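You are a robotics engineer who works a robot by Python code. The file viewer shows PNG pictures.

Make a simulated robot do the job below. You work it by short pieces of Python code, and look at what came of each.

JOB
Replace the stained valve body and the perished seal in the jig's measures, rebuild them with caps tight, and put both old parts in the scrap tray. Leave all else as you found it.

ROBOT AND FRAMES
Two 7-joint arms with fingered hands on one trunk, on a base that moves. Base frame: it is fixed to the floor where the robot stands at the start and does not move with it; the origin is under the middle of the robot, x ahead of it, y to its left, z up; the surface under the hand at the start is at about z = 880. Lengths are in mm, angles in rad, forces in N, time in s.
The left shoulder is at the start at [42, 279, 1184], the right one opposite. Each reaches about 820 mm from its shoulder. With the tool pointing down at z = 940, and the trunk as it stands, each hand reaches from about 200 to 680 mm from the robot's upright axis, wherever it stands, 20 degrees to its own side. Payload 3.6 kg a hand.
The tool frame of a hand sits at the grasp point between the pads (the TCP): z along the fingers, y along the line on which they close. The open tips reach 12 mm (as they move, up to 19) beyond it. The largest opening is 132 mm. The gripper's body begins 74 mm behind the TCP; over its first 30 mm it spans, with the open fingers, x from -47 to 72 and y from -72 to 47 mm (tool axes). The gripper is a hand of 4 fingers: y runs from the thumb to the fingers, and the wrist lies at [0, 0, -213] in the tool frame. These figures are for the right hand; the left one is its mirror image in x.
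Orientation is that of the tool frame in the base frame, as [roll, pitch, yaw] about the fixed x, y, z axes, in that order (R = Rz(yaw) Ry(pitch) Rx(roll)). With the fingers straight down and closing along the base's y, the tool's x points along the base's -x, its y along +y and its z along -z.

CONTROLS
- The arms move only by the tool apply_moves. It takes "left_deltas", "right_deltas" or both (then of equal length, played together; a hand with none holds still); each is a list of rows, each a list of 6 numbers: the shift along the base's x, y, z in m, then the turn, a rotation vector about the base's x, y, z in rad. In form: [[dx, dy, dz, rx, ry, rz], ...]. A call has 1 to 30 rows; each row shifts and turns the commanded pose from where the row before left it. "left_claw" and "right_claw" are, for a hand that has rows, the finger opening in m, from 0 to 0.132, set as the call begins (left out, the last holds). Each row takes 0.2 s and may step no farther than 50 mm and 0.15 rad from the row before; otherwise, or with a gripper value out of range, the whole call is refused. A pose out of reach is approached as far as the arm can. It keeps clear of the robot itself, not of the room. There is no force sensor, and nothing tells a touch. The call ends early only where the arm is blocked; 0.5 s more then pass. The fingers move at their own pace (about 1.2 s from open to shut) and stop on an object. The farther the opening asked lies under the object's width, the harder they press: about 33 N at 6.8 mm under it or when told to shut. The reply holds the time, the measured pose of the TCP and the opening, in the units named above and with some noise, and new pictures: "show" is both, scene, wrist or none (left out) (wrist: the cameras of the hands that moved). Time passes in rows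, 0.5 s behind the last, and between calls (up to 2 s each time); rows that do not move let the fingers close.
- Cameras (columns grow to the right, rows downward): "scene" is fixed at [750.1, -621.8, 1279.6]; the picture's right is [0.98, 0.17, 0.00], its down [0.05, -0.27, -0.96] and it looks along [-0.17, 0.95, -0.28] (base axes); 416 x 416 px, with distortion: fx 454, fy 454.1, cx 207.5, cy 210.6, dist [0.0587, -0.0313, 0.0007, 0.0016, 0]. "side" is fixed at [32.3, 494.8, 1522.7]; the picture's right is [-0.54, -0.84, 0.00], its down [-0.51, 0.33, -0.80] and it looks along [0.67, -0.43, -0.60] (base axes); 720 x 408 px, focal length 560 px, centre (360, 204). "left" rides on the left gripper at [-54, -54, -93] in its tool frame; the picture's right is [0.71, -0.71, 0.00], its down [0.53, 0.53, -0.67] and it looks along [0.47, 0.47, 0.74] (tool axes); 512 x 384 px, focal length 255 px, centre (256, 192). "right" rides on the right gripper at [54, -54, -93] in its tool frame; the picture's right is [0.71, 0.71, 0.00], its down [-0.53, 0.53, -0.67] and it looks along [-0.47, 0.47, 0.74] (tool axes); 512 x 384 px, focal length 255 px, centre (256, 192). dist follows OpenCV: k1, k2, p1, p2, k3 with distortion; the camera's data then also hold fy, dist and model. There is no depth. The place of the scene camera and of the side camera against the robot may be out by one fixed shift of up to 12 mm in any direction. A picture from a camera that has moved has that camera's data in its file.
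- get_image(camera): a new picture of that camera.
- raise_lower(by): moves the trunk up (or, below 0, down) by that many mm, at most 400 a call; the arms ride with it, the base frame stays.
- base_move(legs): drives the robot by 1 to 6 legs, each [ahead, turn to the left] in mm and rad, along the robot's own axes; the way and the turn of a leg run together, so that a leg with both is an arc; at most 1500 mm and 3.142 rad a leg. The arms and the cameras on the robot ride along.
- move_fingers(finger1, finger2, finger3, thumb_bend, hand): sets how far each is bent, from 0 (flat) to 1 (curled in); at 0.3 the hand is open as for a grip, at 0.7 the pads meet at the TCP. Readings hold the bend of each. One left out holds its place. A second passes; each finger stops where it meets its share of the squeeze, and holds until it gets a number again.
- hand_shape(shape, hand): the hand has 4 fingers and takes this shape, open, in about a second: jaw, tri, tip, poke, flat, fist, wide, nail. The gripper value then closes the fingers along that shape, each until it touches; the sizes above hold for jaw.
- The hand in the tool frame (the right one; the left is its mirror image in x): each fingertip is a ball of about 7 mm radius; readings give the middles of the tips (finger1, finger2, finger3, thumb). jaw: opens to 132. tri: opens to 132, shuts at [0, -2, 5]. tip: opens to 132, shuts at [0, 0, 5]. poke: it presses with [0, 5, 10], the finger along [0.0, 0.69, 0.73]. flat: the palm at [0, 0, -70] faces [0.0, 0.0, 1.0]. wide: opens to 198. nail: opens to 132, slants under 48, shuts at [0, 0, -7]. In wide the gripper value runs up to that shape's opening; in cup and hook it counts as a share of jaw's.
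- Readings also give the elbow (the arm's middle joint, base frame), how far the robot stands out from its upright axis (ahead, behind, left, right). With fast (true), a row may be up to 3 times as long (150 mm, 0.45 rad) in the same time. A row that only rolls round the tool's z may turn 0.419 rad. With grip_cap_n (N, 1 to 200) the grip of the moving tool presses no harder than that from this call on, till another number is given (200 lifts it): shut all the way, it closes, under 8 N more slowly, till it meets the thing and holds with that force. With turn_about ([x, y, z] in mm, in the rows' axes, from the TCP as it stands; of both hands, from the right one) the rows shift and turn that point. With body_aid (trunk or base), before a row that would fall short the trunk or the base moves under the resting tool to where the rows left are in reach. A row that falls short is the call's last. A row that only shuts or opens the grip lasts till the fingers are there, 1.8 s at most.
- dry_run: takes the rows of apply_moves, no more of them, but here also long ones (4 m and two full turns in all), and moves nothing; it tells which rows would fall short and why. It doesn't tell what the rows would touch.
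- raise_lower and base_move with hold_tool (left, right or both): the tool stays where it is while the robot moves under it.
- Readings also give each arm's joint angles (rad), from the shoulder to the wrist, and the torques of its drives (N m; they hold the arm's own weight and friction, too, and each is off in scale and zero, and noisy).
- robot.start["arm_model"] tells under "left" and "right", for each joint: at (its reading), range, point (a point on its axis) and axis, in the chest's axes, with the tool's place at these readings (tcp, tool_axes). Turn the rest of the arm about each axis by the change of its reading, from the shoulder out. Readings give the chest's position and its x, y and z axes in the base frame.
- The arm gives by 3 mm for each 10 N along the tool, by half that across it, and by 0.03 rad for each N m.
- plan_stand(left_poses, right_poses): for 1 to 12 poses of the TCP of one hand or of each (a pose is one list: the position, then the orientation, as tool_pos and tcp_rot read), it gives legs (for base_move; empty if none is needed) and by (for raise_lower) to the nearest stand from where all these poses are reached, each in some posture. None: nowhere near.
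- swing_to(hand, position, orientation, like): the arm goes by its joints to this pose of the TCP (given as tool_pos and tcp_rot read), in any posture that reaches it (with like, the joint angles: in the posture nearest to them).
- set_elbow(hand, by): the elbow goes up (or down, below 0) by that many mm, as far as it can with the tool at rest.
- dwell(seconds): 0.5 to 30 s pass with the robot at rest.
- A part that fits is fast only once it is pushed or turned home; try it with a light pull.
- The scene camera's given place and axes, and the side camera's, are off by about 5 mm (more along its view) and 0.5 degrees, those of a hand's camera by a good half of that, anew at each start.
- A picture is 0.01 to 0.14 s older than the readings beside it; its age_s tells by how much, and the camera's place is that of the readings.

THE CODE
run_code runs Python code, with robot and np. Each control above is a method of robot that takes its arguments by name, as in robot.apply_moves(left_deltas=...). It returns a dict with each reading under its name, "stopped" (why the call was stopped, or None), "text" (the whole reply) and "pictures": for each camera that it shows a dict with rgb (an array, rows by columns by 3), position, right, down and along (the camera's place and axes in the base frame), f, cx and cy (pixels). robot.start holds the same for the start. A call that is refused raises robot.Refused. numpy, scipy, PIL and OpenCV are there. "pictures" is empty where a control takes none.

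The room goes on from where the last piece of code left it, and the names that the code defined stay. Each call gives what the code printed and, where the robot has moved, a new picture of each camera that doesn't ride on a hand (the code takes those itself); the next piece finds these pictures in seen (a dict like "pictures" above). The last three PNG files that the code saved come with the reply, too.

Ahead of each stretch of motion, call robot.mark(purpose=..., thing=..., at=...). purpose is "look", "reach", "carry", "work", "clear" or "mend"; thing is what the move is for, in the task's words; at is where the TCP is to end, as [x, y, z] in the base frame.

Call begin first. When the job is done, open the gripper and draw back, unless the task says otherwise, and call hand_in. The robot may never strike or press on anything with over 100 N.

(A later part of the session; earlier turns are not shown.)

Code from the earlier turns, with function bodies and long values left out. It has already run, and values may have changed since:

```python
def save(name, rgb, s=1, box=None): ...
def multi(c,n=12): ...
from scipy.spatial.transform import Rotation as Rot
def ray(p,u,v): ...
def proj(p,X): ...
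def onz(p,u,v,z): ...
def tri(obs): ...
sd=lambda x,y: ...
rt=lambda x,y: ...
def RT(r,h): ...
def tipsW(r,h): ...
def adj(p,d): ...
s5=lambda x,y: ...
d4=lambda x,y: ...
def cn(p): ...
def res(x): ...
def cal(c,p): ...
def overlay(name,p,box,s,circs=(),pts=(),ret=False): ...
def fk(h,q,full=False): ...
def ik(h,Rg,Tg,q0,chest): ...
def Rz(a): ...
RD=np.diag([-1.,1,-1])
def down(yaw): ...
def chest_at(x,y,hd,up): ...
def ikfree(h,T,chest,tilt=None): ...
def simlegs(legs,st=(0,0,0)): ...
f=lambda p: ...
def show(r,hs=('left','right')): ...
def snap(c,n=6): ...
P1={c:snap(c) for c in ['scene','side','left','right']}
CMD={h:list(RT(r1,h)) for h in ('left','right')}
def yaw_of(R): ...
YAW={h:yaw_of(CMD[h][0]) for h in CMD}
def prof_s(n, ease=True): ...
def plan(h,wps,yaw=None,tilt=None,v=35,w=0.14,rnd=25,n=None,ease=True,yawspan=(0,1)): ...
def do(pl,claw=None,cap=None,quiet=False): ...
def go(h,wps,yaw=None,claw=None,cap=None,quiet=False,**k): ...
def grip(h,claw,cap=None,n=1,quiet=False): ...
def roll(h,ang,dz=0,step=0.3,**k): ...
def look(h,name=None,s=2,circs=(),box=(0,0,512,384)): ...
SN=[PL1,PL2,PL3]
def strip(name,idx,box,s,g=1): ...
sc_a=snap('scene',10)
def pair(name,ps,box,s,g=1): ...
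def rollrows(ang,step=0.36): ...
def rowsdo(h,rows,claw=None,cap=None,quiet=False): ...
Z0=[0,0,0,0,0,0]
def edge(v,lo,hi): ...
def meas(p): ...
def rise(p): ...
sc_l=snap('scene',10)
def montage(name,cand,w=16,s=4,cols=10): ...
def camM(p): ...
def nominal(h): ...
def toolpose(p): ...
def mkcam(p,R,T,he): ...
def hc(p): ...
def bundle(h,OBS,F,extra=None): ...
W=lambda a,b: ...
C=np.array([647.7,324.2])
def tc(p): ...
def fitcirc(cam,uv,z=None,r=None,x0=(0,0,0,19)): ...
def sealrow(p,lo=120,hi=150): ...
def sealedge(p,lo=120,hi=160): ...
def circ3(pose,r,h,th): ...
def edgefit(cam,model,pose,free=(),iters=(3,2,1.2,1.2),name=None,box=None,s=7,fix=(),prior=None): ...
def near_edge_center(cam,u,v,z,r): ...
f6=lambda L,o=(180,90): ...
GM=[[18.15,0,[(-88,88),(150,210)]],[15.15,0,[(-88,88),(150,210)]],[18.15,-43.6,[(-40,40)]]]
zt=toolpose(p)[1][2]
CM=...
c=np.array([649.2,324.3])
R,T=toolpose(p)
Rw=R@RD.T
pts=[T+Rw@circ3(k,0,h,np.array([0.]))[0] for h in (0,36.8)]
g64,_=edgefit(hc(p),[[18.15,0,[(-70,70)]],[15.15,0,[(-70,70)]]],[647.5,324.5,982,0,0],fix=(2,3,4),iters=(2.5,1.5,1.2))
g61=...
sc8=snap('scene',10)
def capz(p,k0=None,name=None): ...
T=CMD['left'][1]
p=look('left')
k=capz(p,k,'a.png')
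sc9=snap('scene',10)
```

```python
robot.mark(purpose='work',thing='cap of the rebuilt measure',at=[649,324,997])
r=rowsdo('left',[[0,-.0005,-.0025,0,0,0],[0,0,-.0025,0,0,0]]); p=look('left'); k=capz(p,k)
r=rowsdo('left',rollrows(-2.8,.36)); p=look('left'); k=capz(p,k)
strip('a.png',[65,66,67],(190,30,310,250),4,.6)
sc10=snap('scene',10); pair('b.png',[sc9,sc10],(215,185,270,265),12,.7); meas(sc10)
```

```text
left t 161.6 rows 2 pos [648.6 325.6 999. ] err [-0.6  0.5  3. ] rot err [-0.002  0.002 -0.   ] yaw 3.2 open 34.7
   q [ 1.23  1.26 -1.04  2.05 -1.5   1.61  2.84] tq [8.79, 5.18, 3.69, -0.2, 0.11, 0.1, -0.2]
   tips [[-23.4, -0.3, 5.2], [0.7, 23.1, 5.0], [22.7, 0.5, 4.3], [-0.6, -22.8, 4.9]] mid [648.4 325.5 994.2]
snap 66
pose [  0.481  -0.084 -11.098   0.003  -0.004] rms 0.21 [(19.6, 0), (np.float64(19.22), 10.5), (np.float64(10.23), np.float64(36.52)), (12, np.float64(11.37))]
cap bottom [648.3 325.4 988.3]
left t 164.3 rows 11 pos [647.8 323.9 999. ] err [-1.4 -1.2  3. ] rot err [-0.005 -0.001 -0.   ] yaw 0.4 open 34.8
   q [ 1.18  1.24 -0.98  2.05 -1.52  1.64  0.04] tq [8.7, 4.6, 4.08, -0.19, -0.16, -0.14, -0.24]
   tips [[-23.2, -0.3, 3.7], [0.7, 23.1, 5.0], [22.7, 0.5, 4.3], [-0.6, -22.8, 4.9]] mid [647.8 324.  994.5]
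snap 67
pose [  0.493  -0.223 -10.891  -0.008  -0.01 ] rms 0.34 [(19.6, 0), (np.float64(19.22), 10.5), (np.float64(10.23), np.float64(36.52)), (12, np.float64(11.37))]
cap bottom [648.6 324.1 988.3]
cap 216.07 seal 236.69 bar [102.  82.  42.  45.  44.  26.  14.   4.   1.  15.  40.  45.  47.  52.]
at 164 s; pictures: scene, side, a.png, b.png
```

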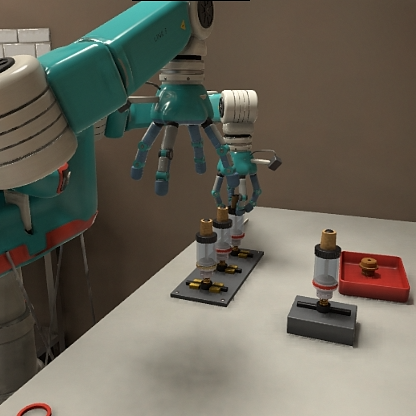

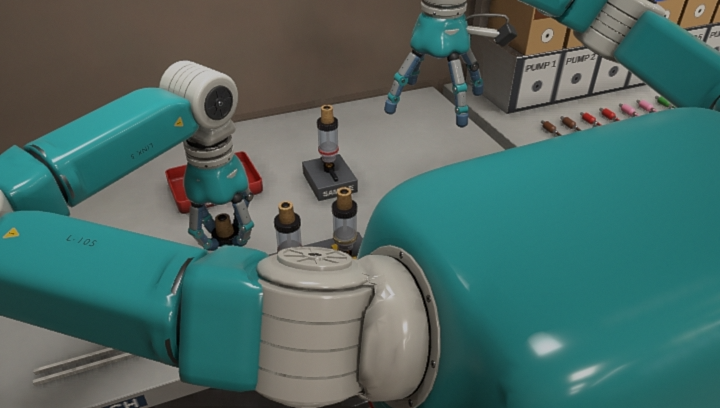

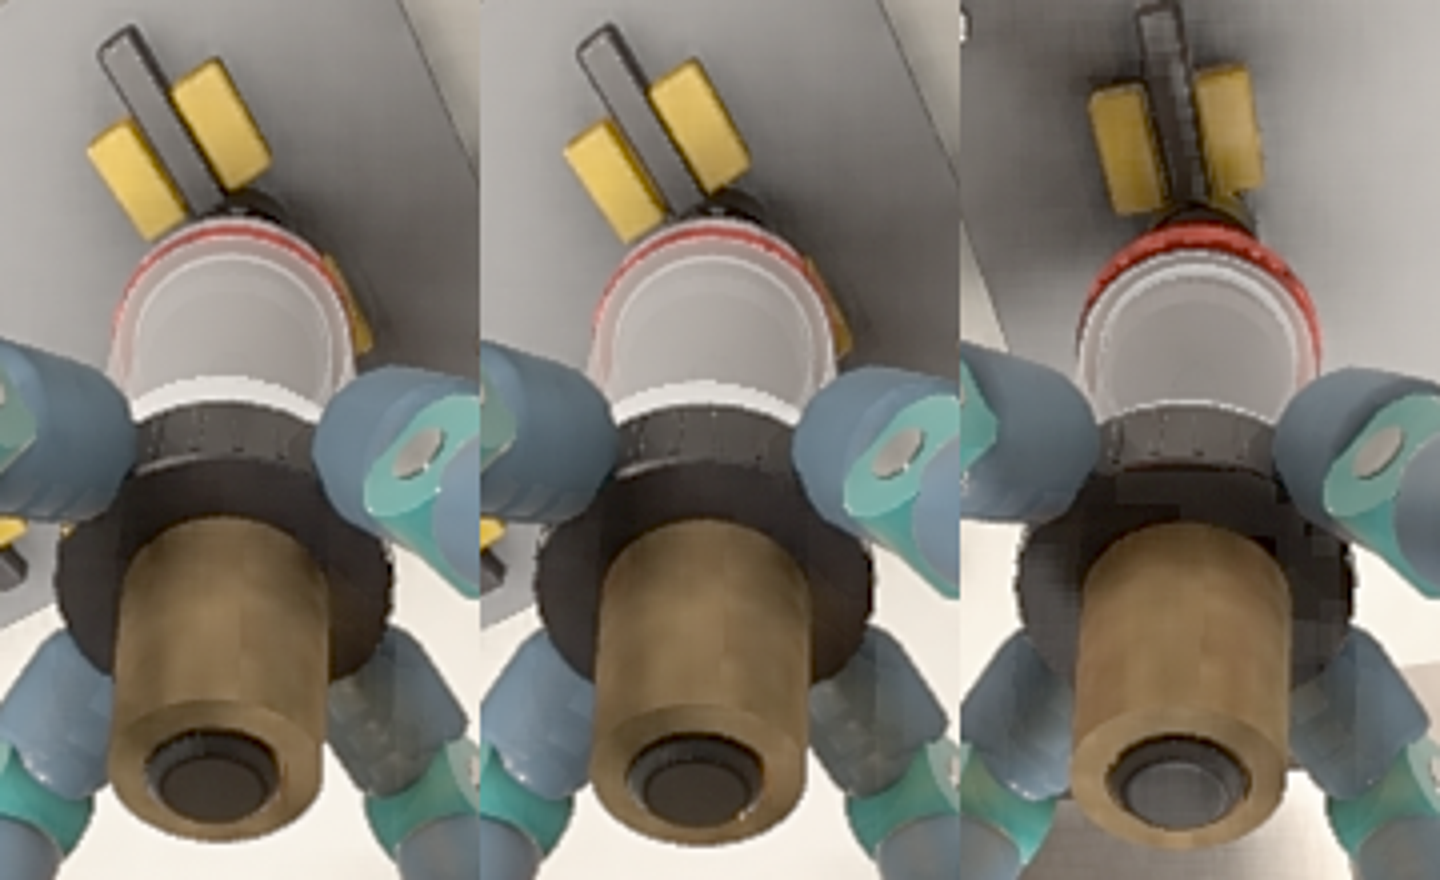

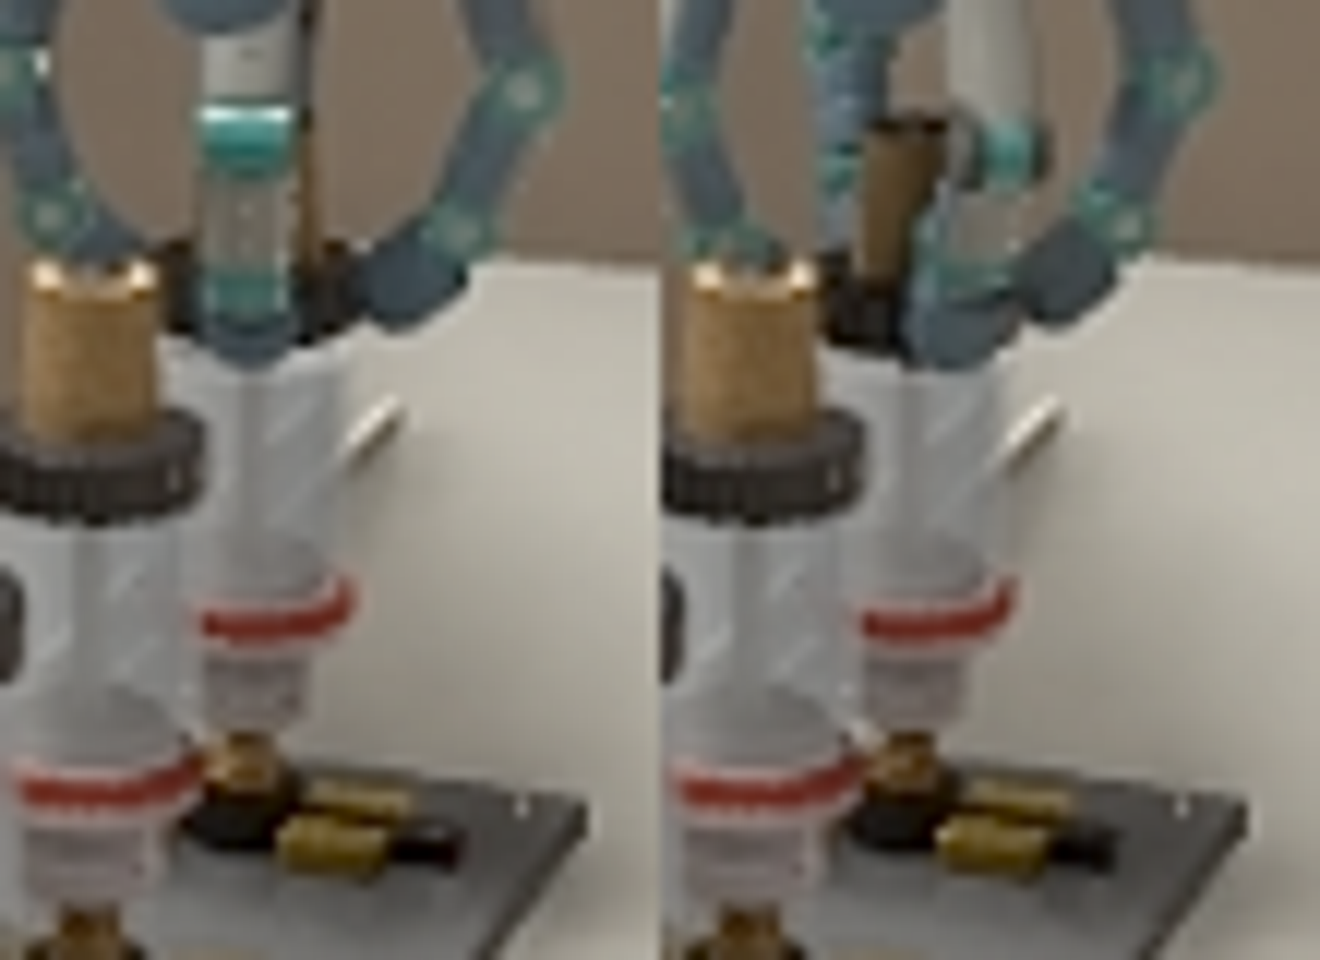

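```python
r=rowsdo('left',rollrows(-2.85,.38)); p=look('left'); k=capz(p,k)
r=rowsdo('left',[Z0,Z0]+rollrows(5.65,.41),claw=56,quiet=True); p=look('left'); k2=capz(p)
scs=[snap('scene',10)]; meas(scs[-1])
r=grip('left',25,cap=20,quiet=True)
r=rowsdo('left',rollrows(-5.65,.38)); p=look('left'); k=capz(p,k)
strip('a.png',[18,68,70,2],(195,60,305,250),3.3,.6)
pair('b.png',[sc_l,scs[-1]],(215,185,270,265),12,.7)
```

```text
left t 167.0 rows 11 pos [648.  324.3 998.7] err [-1.2 -0.8  2.7] rot err [-0.001  0.005 -0.004] yaw -2.45 open 34.8
   q [ 1.14  1.22 -0.94  2.05 -1.54  1.67 -2.81] tq [9.84, 5.02, 4.17, -0.05, -0.01, -0.04, -0.16]
   tips [[-23.2, -0.3, 3.7], [0.7, 23.1, 5.0], [22.7, 0.5, 4.3], [-0.6, -22.8, 4.9]] mid [648.  324.1 994.2]
snap 68
pose [  0.5    -0.291 -11.032   0.001  -0.004] rms 0.22 [(19.6, 0), (np.float64(19.22), 10.5), (np.float64(10.23), np.float64(36.52)), (12, np.float64(11.37))]
cap bottom [647.8 324.4 987.6]
snap 69
pose [-0.412  0.013 -9.49  -0.002 -0.004] rms 0.31 [(19.6, 0), (np.float64(19.22), 10.5), (np.float64(10.23), np.float64(36.52)), (12, np.float64(11.37))]
cap bottom [647.5 324.  988.1]
cap 214.92 seal 236.81 bar [94. 75. 39. 42. 43. 25. 17.  3.  1. 19. 47. 50. 51. 56.]
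left t 177.1 rows 18 pos [648.9 324.6 995.6] err [-0.3 -0.5 -0.4] rot err [ 0.     0.007 -0.003] yaw -2.45 open 37.6
   q [ 1.13  1.21 -0.93  2.04 -1.55  1.67 -2.81] tq [11.09, 4.88, 5.21, -0.22, 0.13, -0.05, -0.25]
   tips [[-23.3, -0.8, 3.4], [-0.1, 22.6, 3.7], [23.7, -0.1, 4.0], [0.0, -22.9, 4.5]] mid [648.7 324.9 991.7]
snap 70
pose [-1.563  0.928 -9.95   0.017  0.115] rms 0.98 [(19.6, 0), (np.float64(19.22), 10.5), (np.float64(10.23), np.float64(36.52)), (12, np.float64(11.37))]
cap bottom [651.1 324.4 986.5]
at 177 s; pictures: scene, side, a.png, b.png
```

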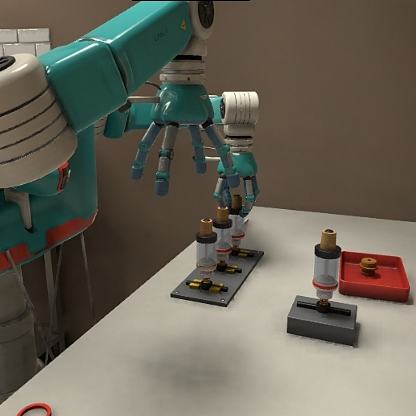

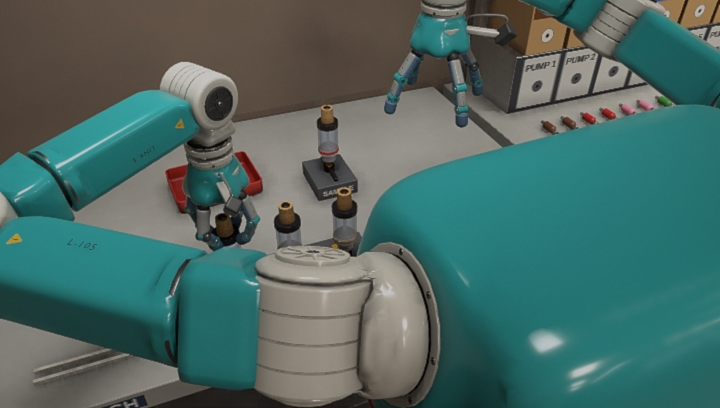

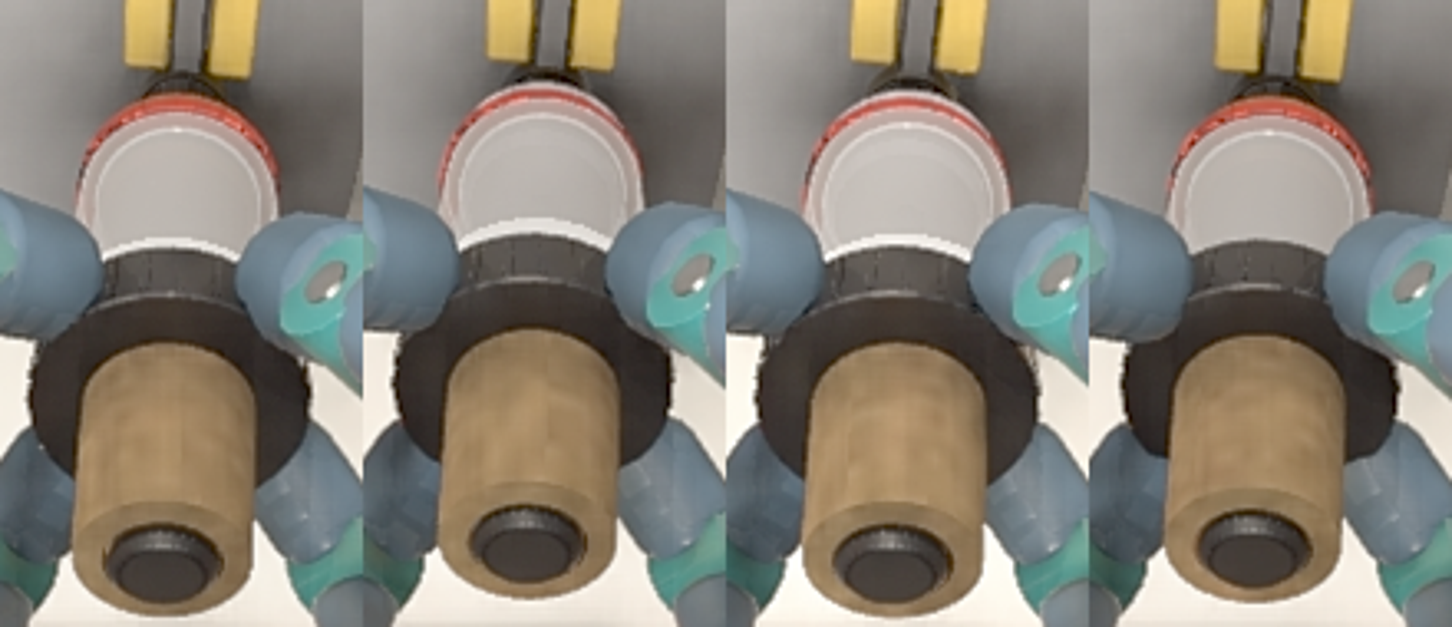

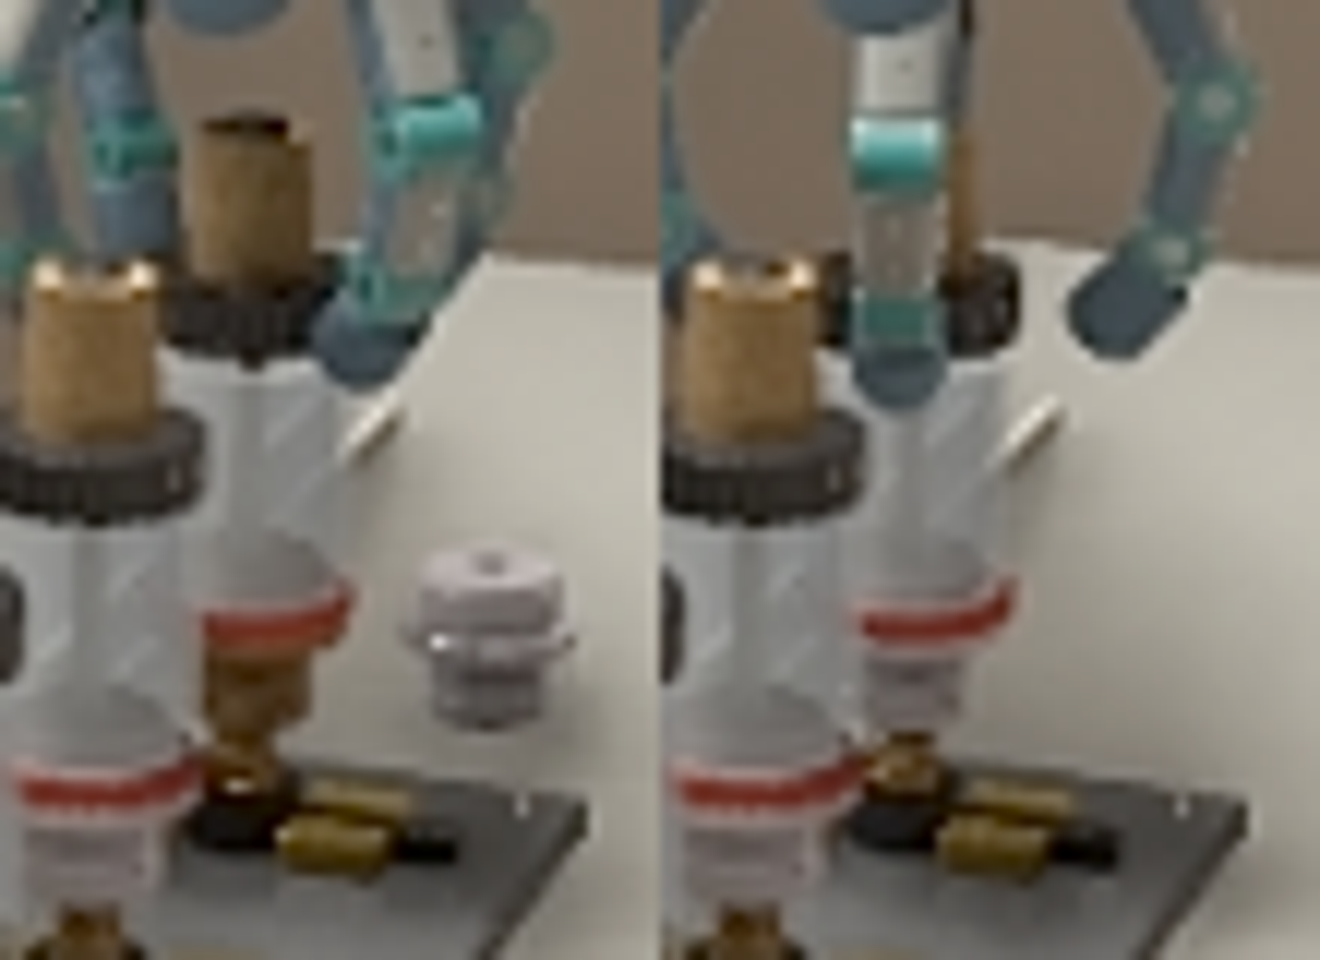

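```python
def capfit(p,name=None):
    best=None
    import io,contextlib
    for z0 in (-13,-11,-9,-7):
        with contextlib.redirect_stdout(io.StringIO()) as f: k,_=edgefit(tc(p),CM,[0,0,z0,0,0],iters=(2.5,1.5,1.2))
        rms=float(f.getvalue().split('rms')[1].split()[0])
        if best is None or rms<best[0]: best=(rms,k)
    R,T=toolpose(p); X=T+R@RD.T@best[1][:3]; print('cap',best[1].round(2),'rms',best[0],'bottom',X.round(1)); return best[1]
capfit(SN[70])
r=rowsdo('left',[Z0,Z0]+rollrows(5.65,.41),claw=56,quiet=True); capfit(look('left'))
r=grip('left',25,cap=20,quiet=True)
r=rowsdo('left',[[0,0,-.001,0,0,0]]+rollrows(-5.65,.38)); capfit(look('left'))
strip('a.png',[68,70,72,2],(195,60,305,250),3.3,.6)
```

```text
cap [ 0.08 -0.23 -8.38  0.01 -0.  ] rms 0.23 bottom [649.1 324.3 988.1]
snap 71
cap [ -0.47   0.71 -10.88   0.02   0.01] rms 0.24 bottom [649.9 324.4 985.8]
left t 187.6 rows 19 pos [648.4 325.2 996.9] err [-0.8  0.1  1.9] rot err [-0.003  0.006 -0.004] yaw -2.45 open 37.3
   q [ 1.1   1.2  -0.9   2.04 -1.56  1.68 -2.81] tq [10.71, 4.96, 5.21, -0.15, 0.17, 0.11, -0.22]
   tips [[-22.9, 0.0, 3.8], [0.3, 23.2, 4.1], [23.3, -0.4, 4.7], [0.2, -23.7, 2.9]] mid [648.4 325.5 993. ]
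snap 72
cap [ 0.17 -0.32 -9.11  0.01  0.  ] rms 0.25 bottom [648.1 324.9 987.5]
at 188 s; pictures: scene, side, a.png
```

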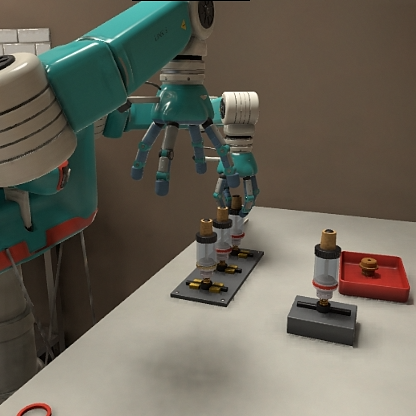

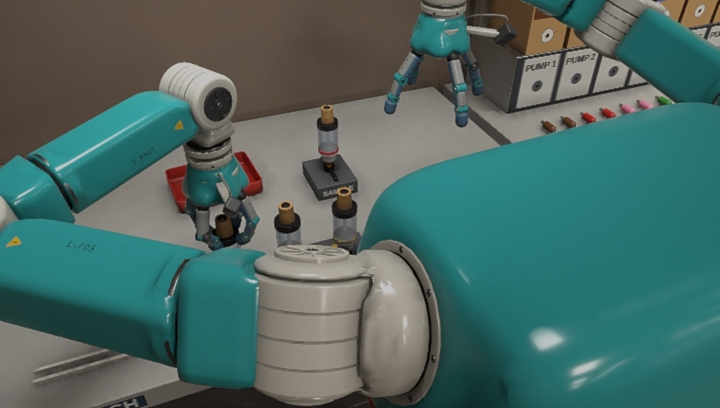

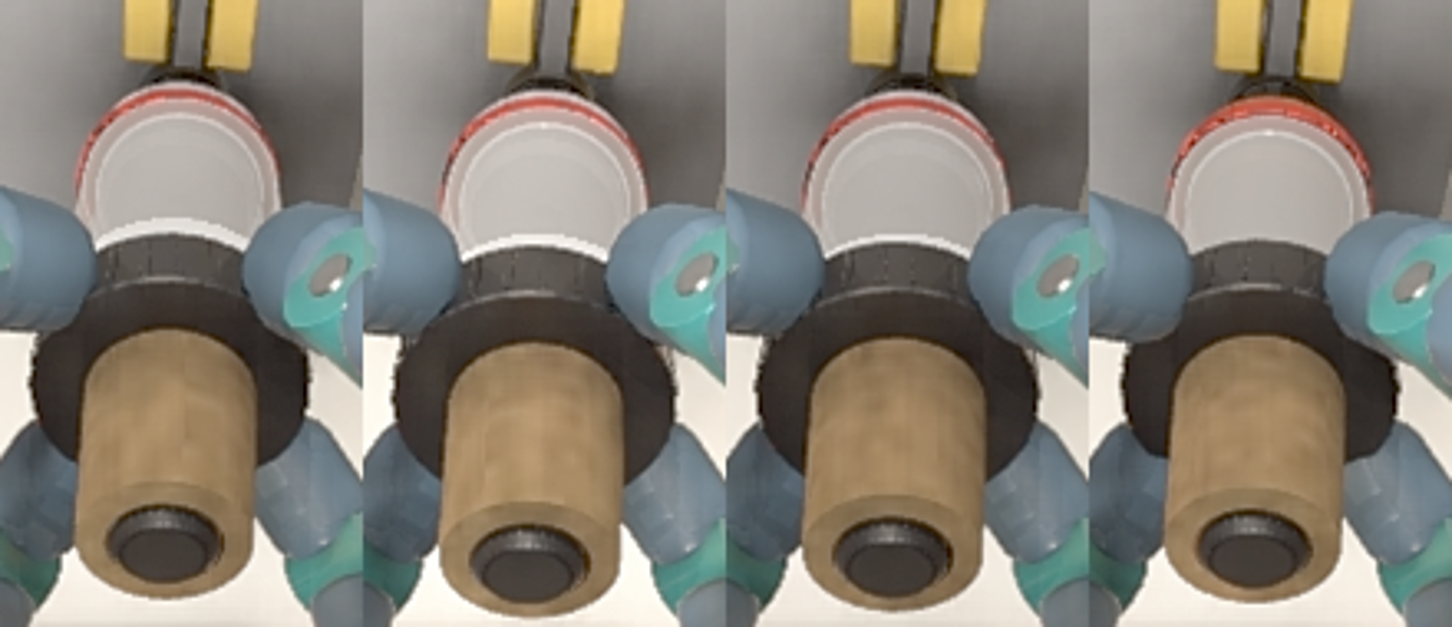

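```python
r=rowsdo('left',[Z0,Z0]+rollrows(5.65,.41),claw=56,quiet=True); capfit(look('left'))
r=grip('left',25,cap=200); look('left')
r=rowsdo('left',[[0,0,-.001,0,0,0]]+rollrows(-3.6,.38)); capfit(look('left'))
strip('a.png',[74,75],(195,30,305,250),4.5,.6)
```

```text
snap 73
cap [  0.21   0.93 -11.84   0.01   0.01] rms 0.25 bottom [648.8 324.  986.1]
left t 194.0 rows 1 pos [649.4 324.4 996.4] err [ 0.2 -0.7  1.4] rot err [ 0.001  0.006 -0.006] yaw 3.2 open 33.4
   q [ 1.14  1.22 -0.96  2.05 -1.54  1.66  2.84] tq [10.71, 4.93, 5.56, -0.08, 0.05, -0.02, -0.16]
   tips [[-22.3, 0.0, 5.8], [-0.6, 24.6, 4.3], [22.6, 0.7, 3.8], [-0.3, -20.8, 3.4]] mid [649.3 323.3 992.1]
snap 74
left t 197.2 rows 14 pos [649.8 323.6 995.8] err [ 0.6 -1.5  1.8] rot err [-0.008  0.    -0.004] yaw -0.4 open 33.8
   q [ 1.14  1.22 -0.94  2.05 -1.54  1.66 -0.76] tq [10.85, 5.15, 5.08, -0.82, -0.1, 0.06, -0.25]
   tips [[-22.3, 0.0, 5.8], [-0.6, 24.6, 4.3], [22.6, 0.7, 3.8], [-0.3, -20.8, 3.4]] mid [650.4 324.5 991.5]
snap 75
cap [ -0.24   0.78 -10.19  -0.     0.02] rms 0.32 bottom [648.9 324.5 986. ]
at 197 s; pictures: scene, side, a.png
```

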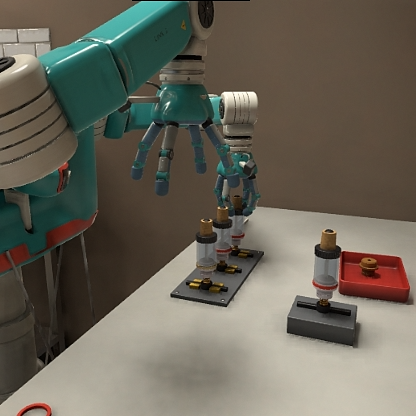

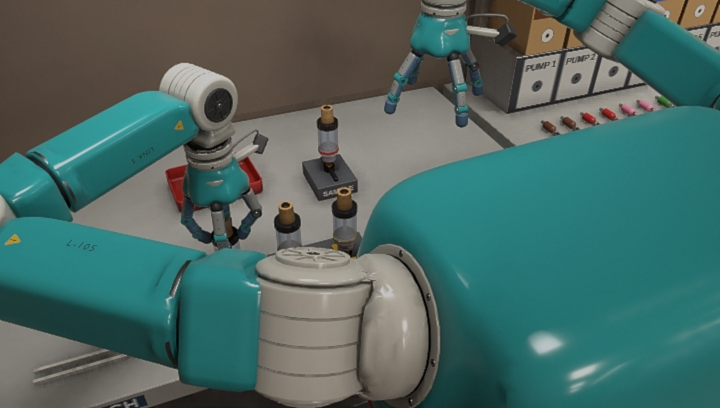

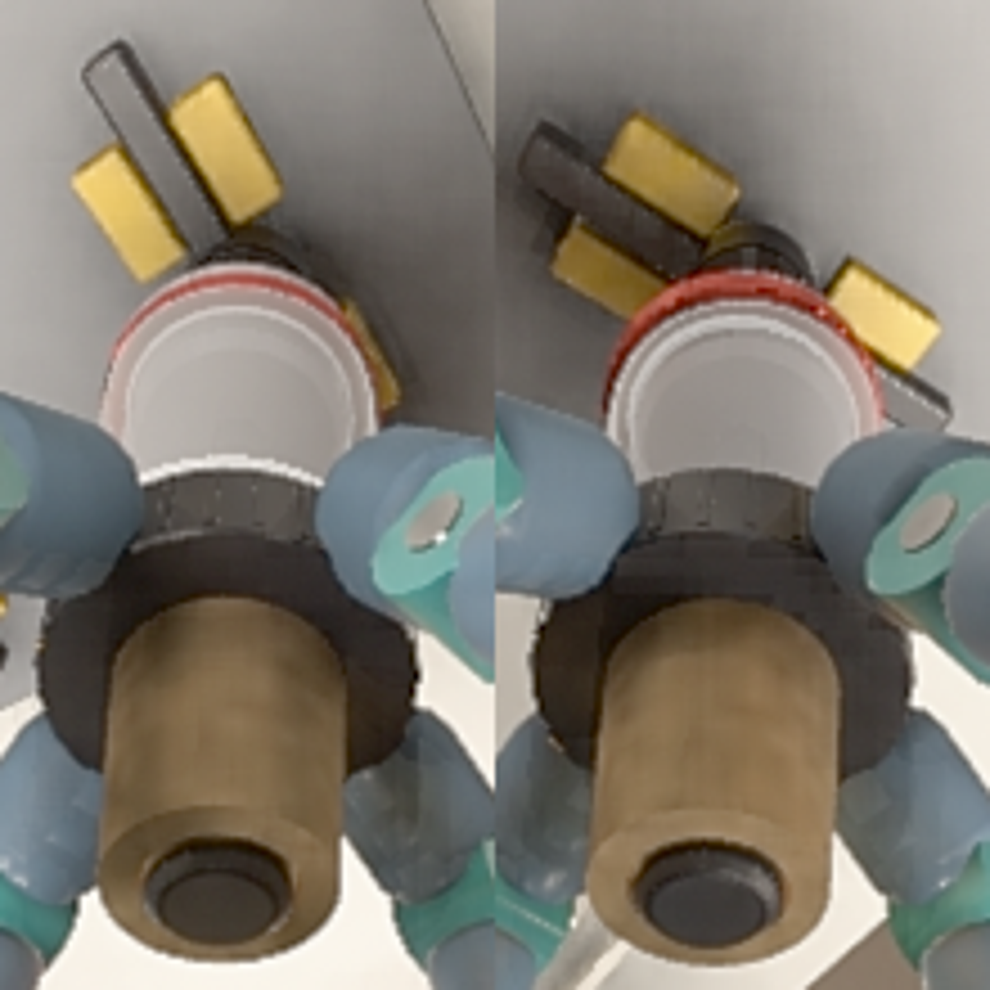

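```python
r=rowsdo('left',rollrows(-1.05,.25)); 
if abs(r['left_joint torques'][6]+.2)<.25:
    r=rowsdo('left',rollrows(-1.0,.25))
capfit(look('left'))
strip('a.png',[74,76,2],(195,30,305,250),4.3,.6)
```

```text
left t 199.0 rows 7 pos [648.7 325.5 997.9] err [-0.5  0.4  3.9] rot err [-0.008  0.004 -0.007] yaw -1.45 open 33.6
   q [ 1.12  1.22 -0.92  2.05 -1.54  1.67 -1.82] tq [10.32, 6.24, 5.54, -0.41, -0.02, 0.12, -0.15]
   tips [[-22.3, 0.0, 5.8], [-0.6, 24.6, 4.3], [22.6, 0.7, 3.8], [-0.3, -20.8, 3.4]] mid [649.8 325.4 993.6]
left t 200.5 rows 5 pos [649.5 324.  994.9] err [ 0.3 -1.1  0.9] rot err [-0.     0.009 -0.005] yaw -2.45 open 33.6
   q [ 1.12  1.2  -0.92  2.04 -1.56  1.67 -2.81] tq [11.22, 4.93, 4.99, -0.2, -0.01, -0.04, -0.19]
   tips [[-22.3, 0.0, 5.8], [-0.6, 24.6, 4.3], [22.6, 0.7, 3.8], [-0.3, -20.8, 3.4]] mid [650.1 323.  990.6]
snap 76
cap [ -0.07   0.87 -10.29   0.     0.01] rms 0.28 bottom [649.7 323.8 985. ]
at 200 s; pictures: scene, side, a.png
```

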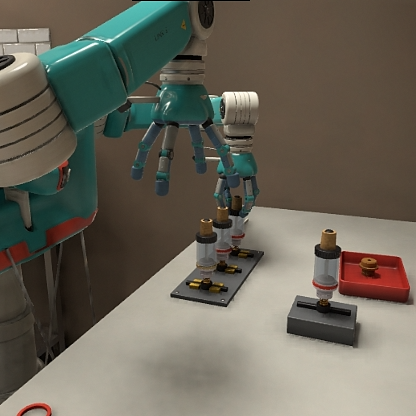

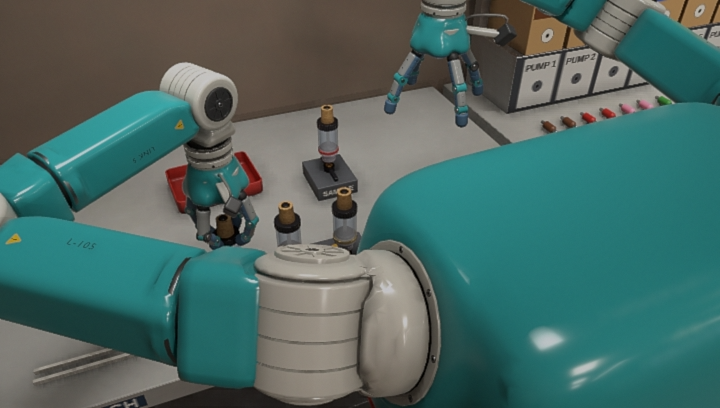

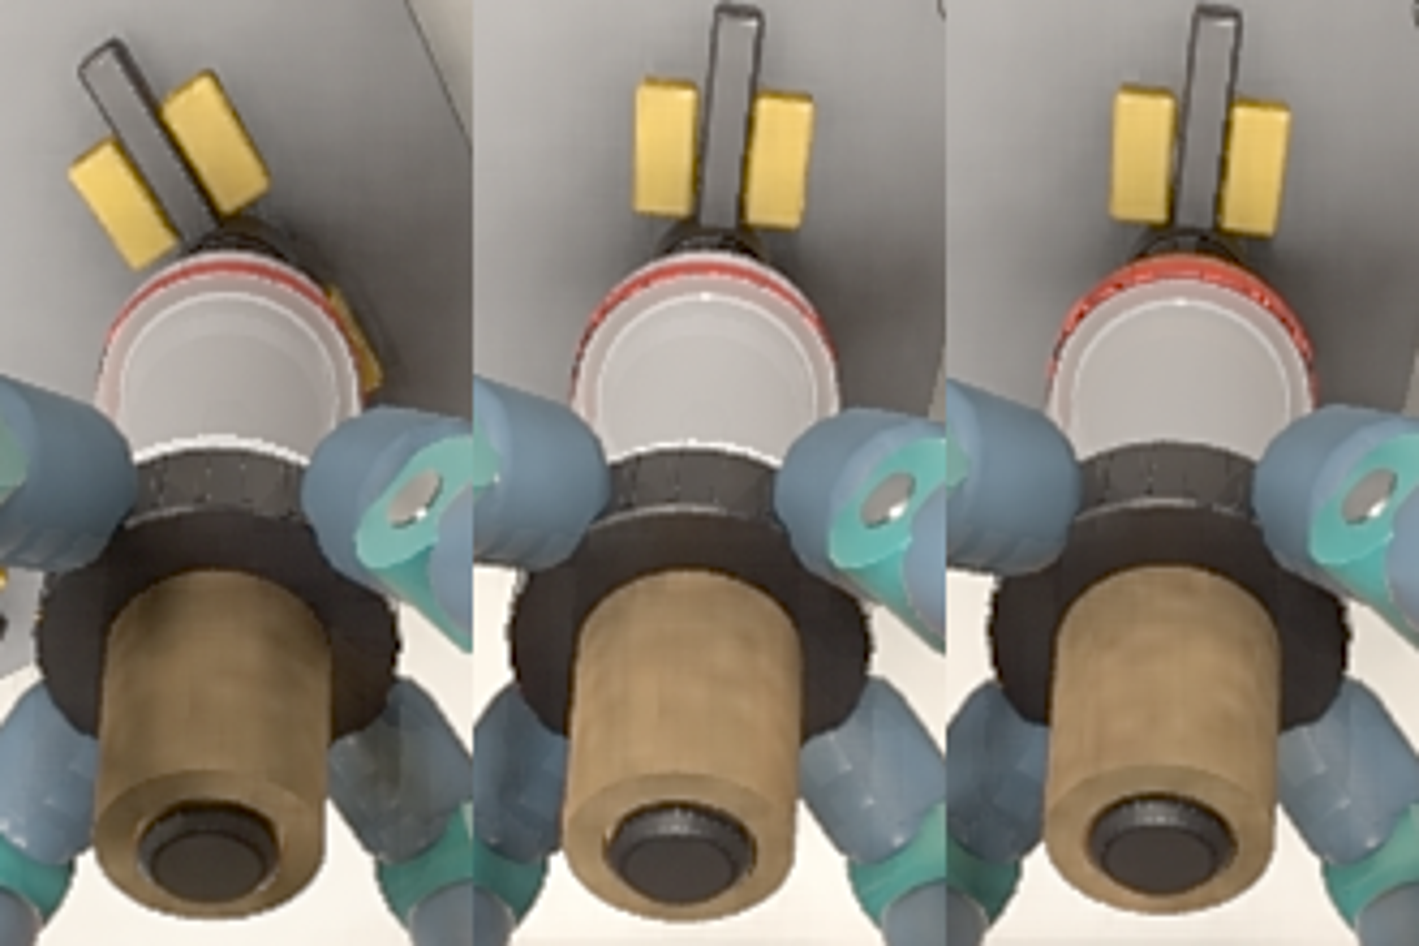

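```python
def tq7(r,h): return r[h+'_joint torques'][6]
def yawerr(r,h): return Rot.from_matrix(RT(r,h)[0]@CMD[h][0].T).as_rotvec()[2]
r=rowsdo('left',[Z0,Z0]+rollrows(5.65,.41),claw=56,quiet=True); capfit(look('left'))
r=grip('left',25); look('left'); i0=len(SN)-1
for j in range(4):
    r=rowsdo('left',rollrows(-.8,.25),quiet=True); look('left')
    print(round(YAW['left'],2),'tq7',tq7(r,'left'),'yaw err',round(yawerr(r,'left'),3),r['left_fingertips'],r['left_tool_pos'])
    if tq7(r,'left')<-.42 or yawerr(r,'left')>.012: break
strip('a.png',list(range(i0,len(SN))),(195,60,305,250),2.8,.6)
```

```text
snap 77
cap [ -0.08   0.45 -11.4    0.01   0.01] rms 0.25 bottom [649.6 324.4 984.3]
left t 206.8 rows 1 pos [648.9 323.5 994.3] err [-0.3 -1.6  0.3] rot err [ 0.002  0.    -0.004] yaw 3.2 open 35.0
   q [ 1.14  1.22 -0.95  2.05 -1.55  1.66  2.84] tq [10.6, 5.53, 5.45, 0.03, 0.14, 0.01, -0.17]
   tips [[-22.5, 0.3, 3.9], [-0.2, 22.9, 4.1], [22.4, 0.2, 4.7], [-0.3, -21.4, 4.0]] mid [648.8 323.  990.1]
snap 78
snap 79
2.4 tq7 -0.17 yaw err -0.004 [[-22.5, 0.3, 3.9], [-0.2, 22.9, 4.1], [22.4, 0.2, 4.7], [-0.3, -21.4, 4.0]] [648.9, 323.8, 995.6]
snap 80
1.6 tq7 -0.23 yaw err -0.003 [[-22.5, 0.3, 3.9], [-0.2, 22.9, 4.1], [22.4, 0.2, 4.7], [-0.3, -21.4, 4.0]] [648.8, 324.4, 996.3]
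snap 81
0.8 tq7 -0.27 yaw err -0.003 [[-22.5, 0.3, 3.9], [-0.2, 22.9, 4.1], [22.4, 0.2, 4.7], [-0.3, -21.4, 4.0]] [649.6, 324.5, 997.7]
snap 82
-0.0 tq7 -0.24 yaw err -0.008 [[-22.5, 0.3, 3.9], [-0.2, 22.9, 4.1], [22.4, 0.2, 4.7], [-0.3, -21.4, 4.0]] [647.4, 324.7, 994.8]
at 212 s; pictures: scene, side, a.png
```

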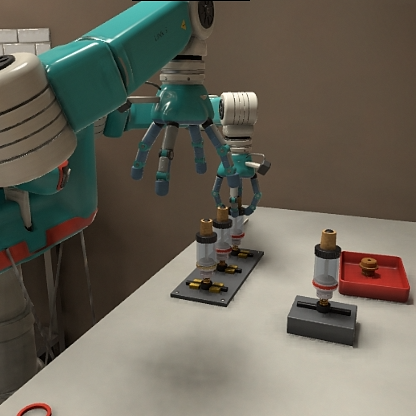

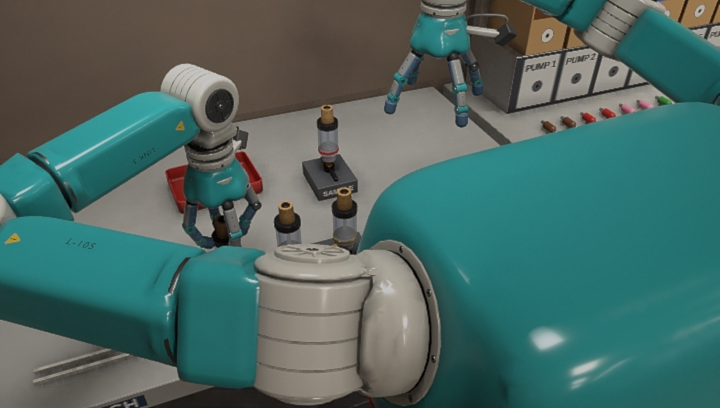

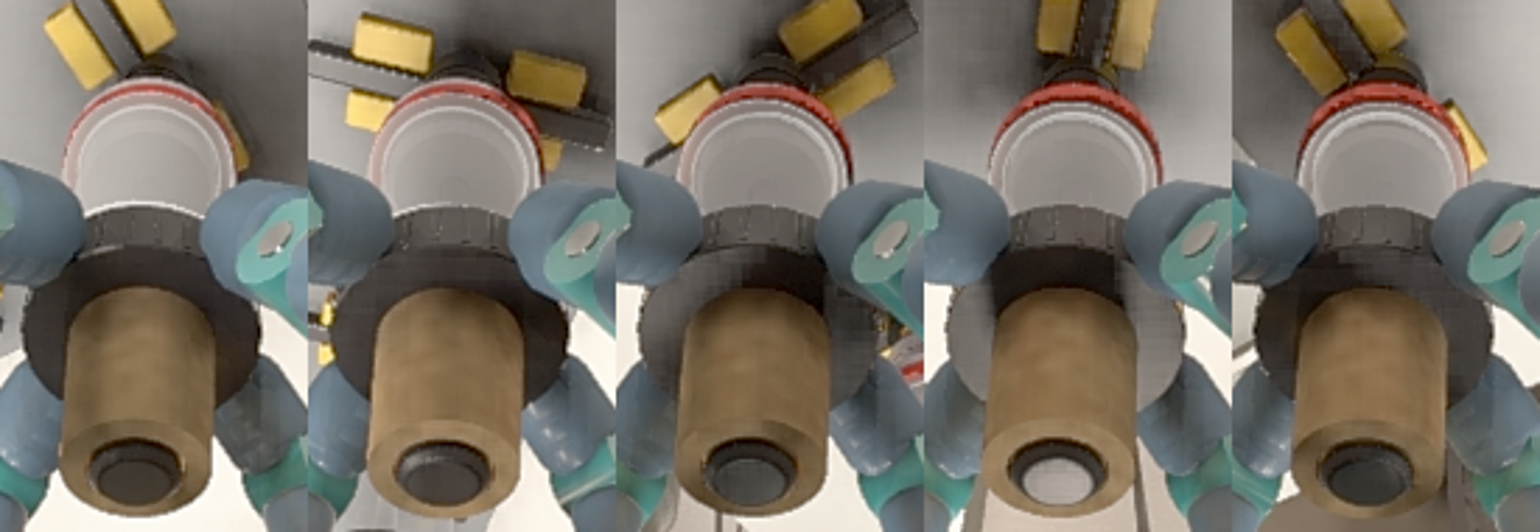

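```python
i0=len(SN)-1
for j in range(3):
    r=rowsdo('left',rollrows(-.81,.25),quiet=True); look('left')
    print(round(YAW['left'],2),'tq7',tq7(r,'left'),'yaw err',round(yawerr(r,'left'),3),r['left_fingertips'],r['left_tool_pos'])
    if tq7(r,'left')<-.42 or yawerr(r,'left')>.012: break
strip('a.png',list(range(i0,len(SN))),(195,30,305,250),3.3,.6)
sc11=snap('scene',10); pair('b.png',[P1['scene'],sc11],(215,185,270,265),12,.7); meas(sc11)
```

```text
snap 83
-0.81 tq7 -0.47 yaw err 0.002 [[-22.5, 0.3, 3.9], [-0.2, 22.9, 4.1], [22.4, 0.2, 4.7], [-0.3, -21.4, 4.0]] [647.6, 324.6, 996.2]
cap 216.23 seal 236.37 bar [101.  80.  40.  44.  41.  21.  22.   2.   1.  29.  40.  44.  47.  56.]
at 215 s; pictures: scene, side, a.png, b.png
```

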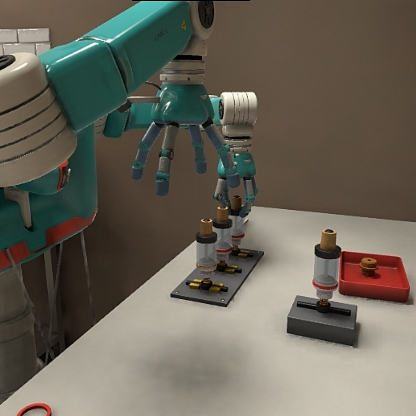

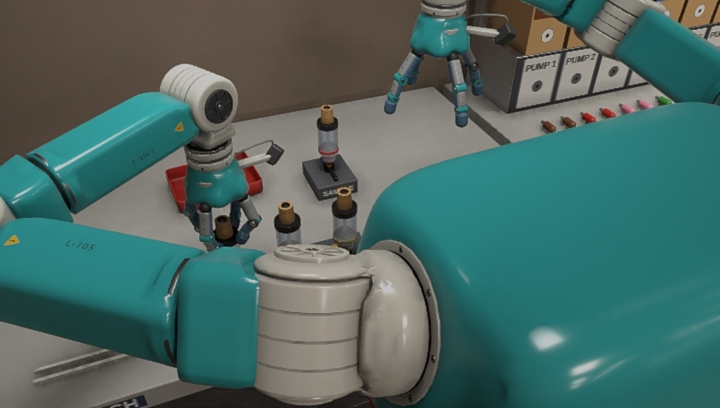

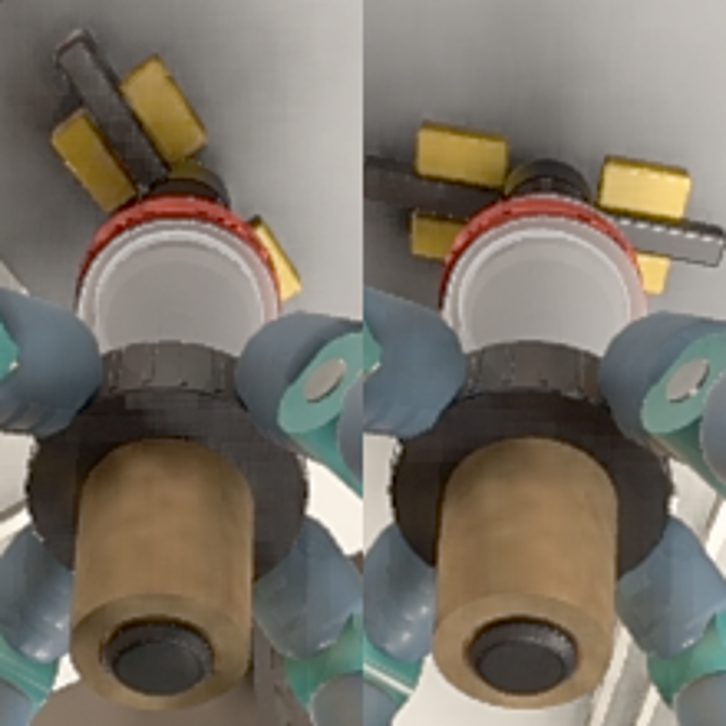

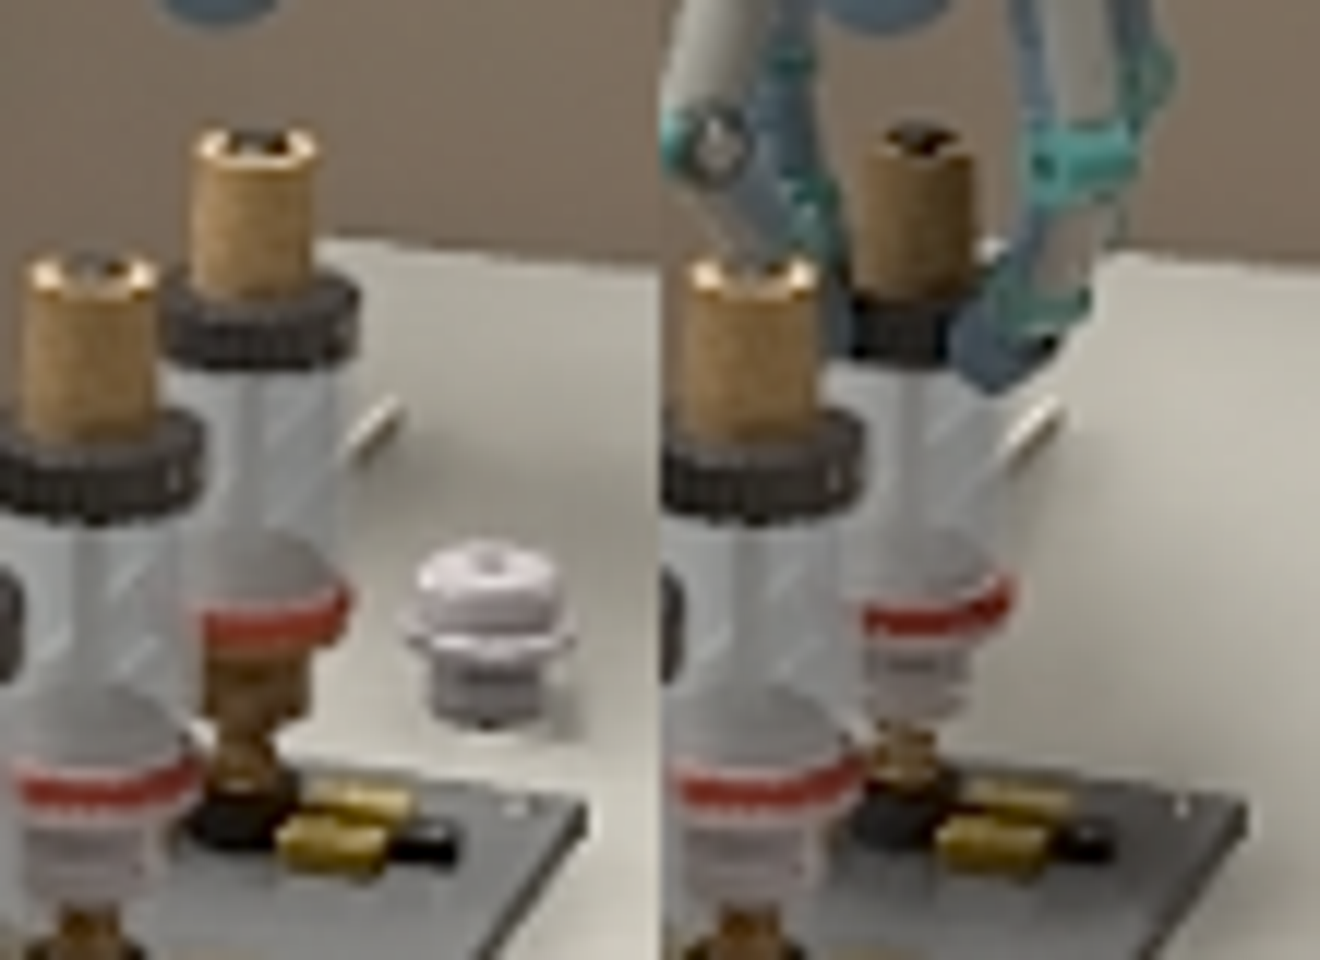

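```python
i0=len(SN)-1
r=rowsdo('left',[[0,0,0,0,0,-.08]]*2,quiet=True); look('left')
print(round(YAW['left'],2),'tq7',tq7(r,'left'),'yaw err',round(yawerr(r,'left'),3),r['left_fingertips'],r['left_tool_pos'],r['left_joint torques'])
strip('a.png',[i0-1,i0,i0+1],(205,120,295,200),5.5,.45)
```

```text
snap 84
-0.97 tq7 -0.62 yaw err 0.006 [[-22.5, 0.3, 3.9], [-0.2, 22.9, 4.1], [22.4, 0.2, 4.7], [-0.3, -21.4, 4.0]] [648.1, 325.1, 996.5] [11.54, 5.88, 5.89, 0.24, -0.22, -0.15, -0.62]
at 216 s; pictures: scene, side, a.png
```

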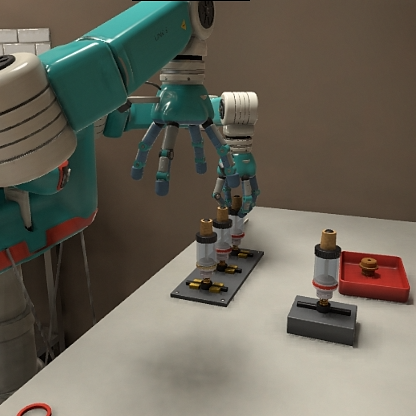

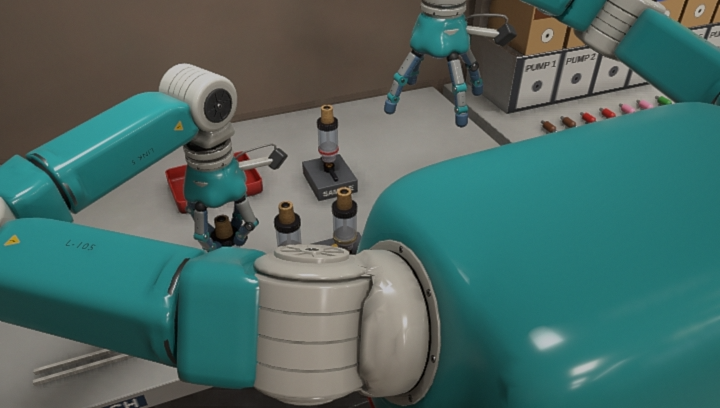

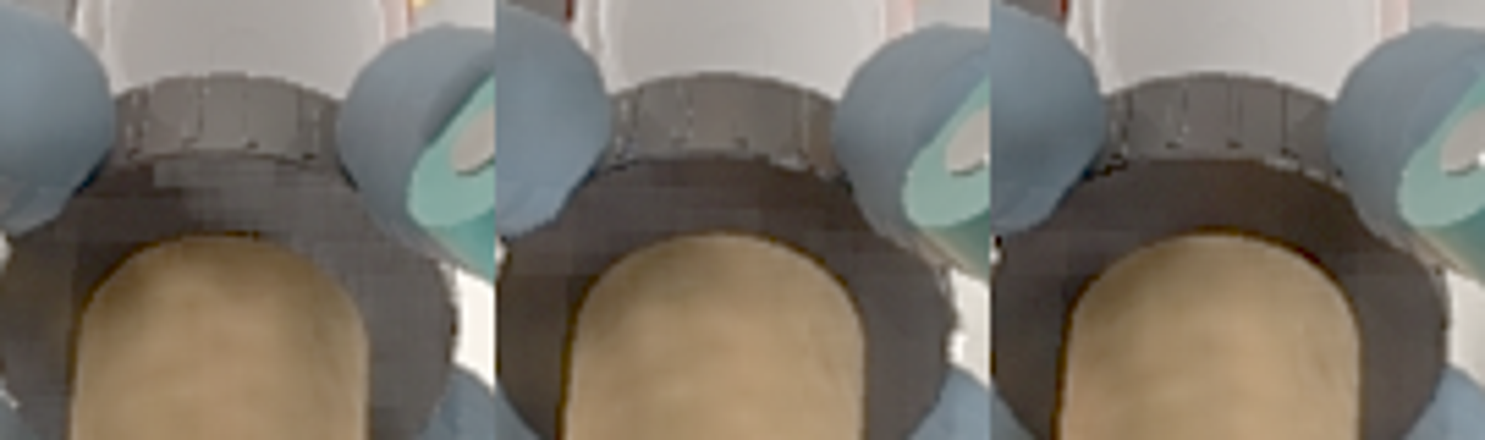

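```python
r=rowsdo('left',[[0,0,0,0,0,-.08]]*2,quiet=True); look('left')
print(round(YAW['left'],2),'tq7',tq7(r,'left'),'yaw err',round(yawerr(r,'left'),3),r['left_fingertips'],r['left_tool_pos'],r['left_joint torques'])
strip('a.png',[83,84,85],(205,120,295,200),5.5,.45)
strip('b.png',[83,84,85],(180,40,320,140),3.5,.7)
```

```text
snap 85
-1.13 tq7 -0.6 yaw err 0.007 [[-22.5, 0.3, 3.9], [-0.2, 22.9, 4.1], [22.4, 0.2, 4.7], [-0.3, -21.4, 4.0]] [648.3, 323.9, 995.6] [11.97, 5.64, 6.14, 0.47, -0.03, -0.23, -0.6]
at 217 s; pictures: scene, side, a.png, b.png
```

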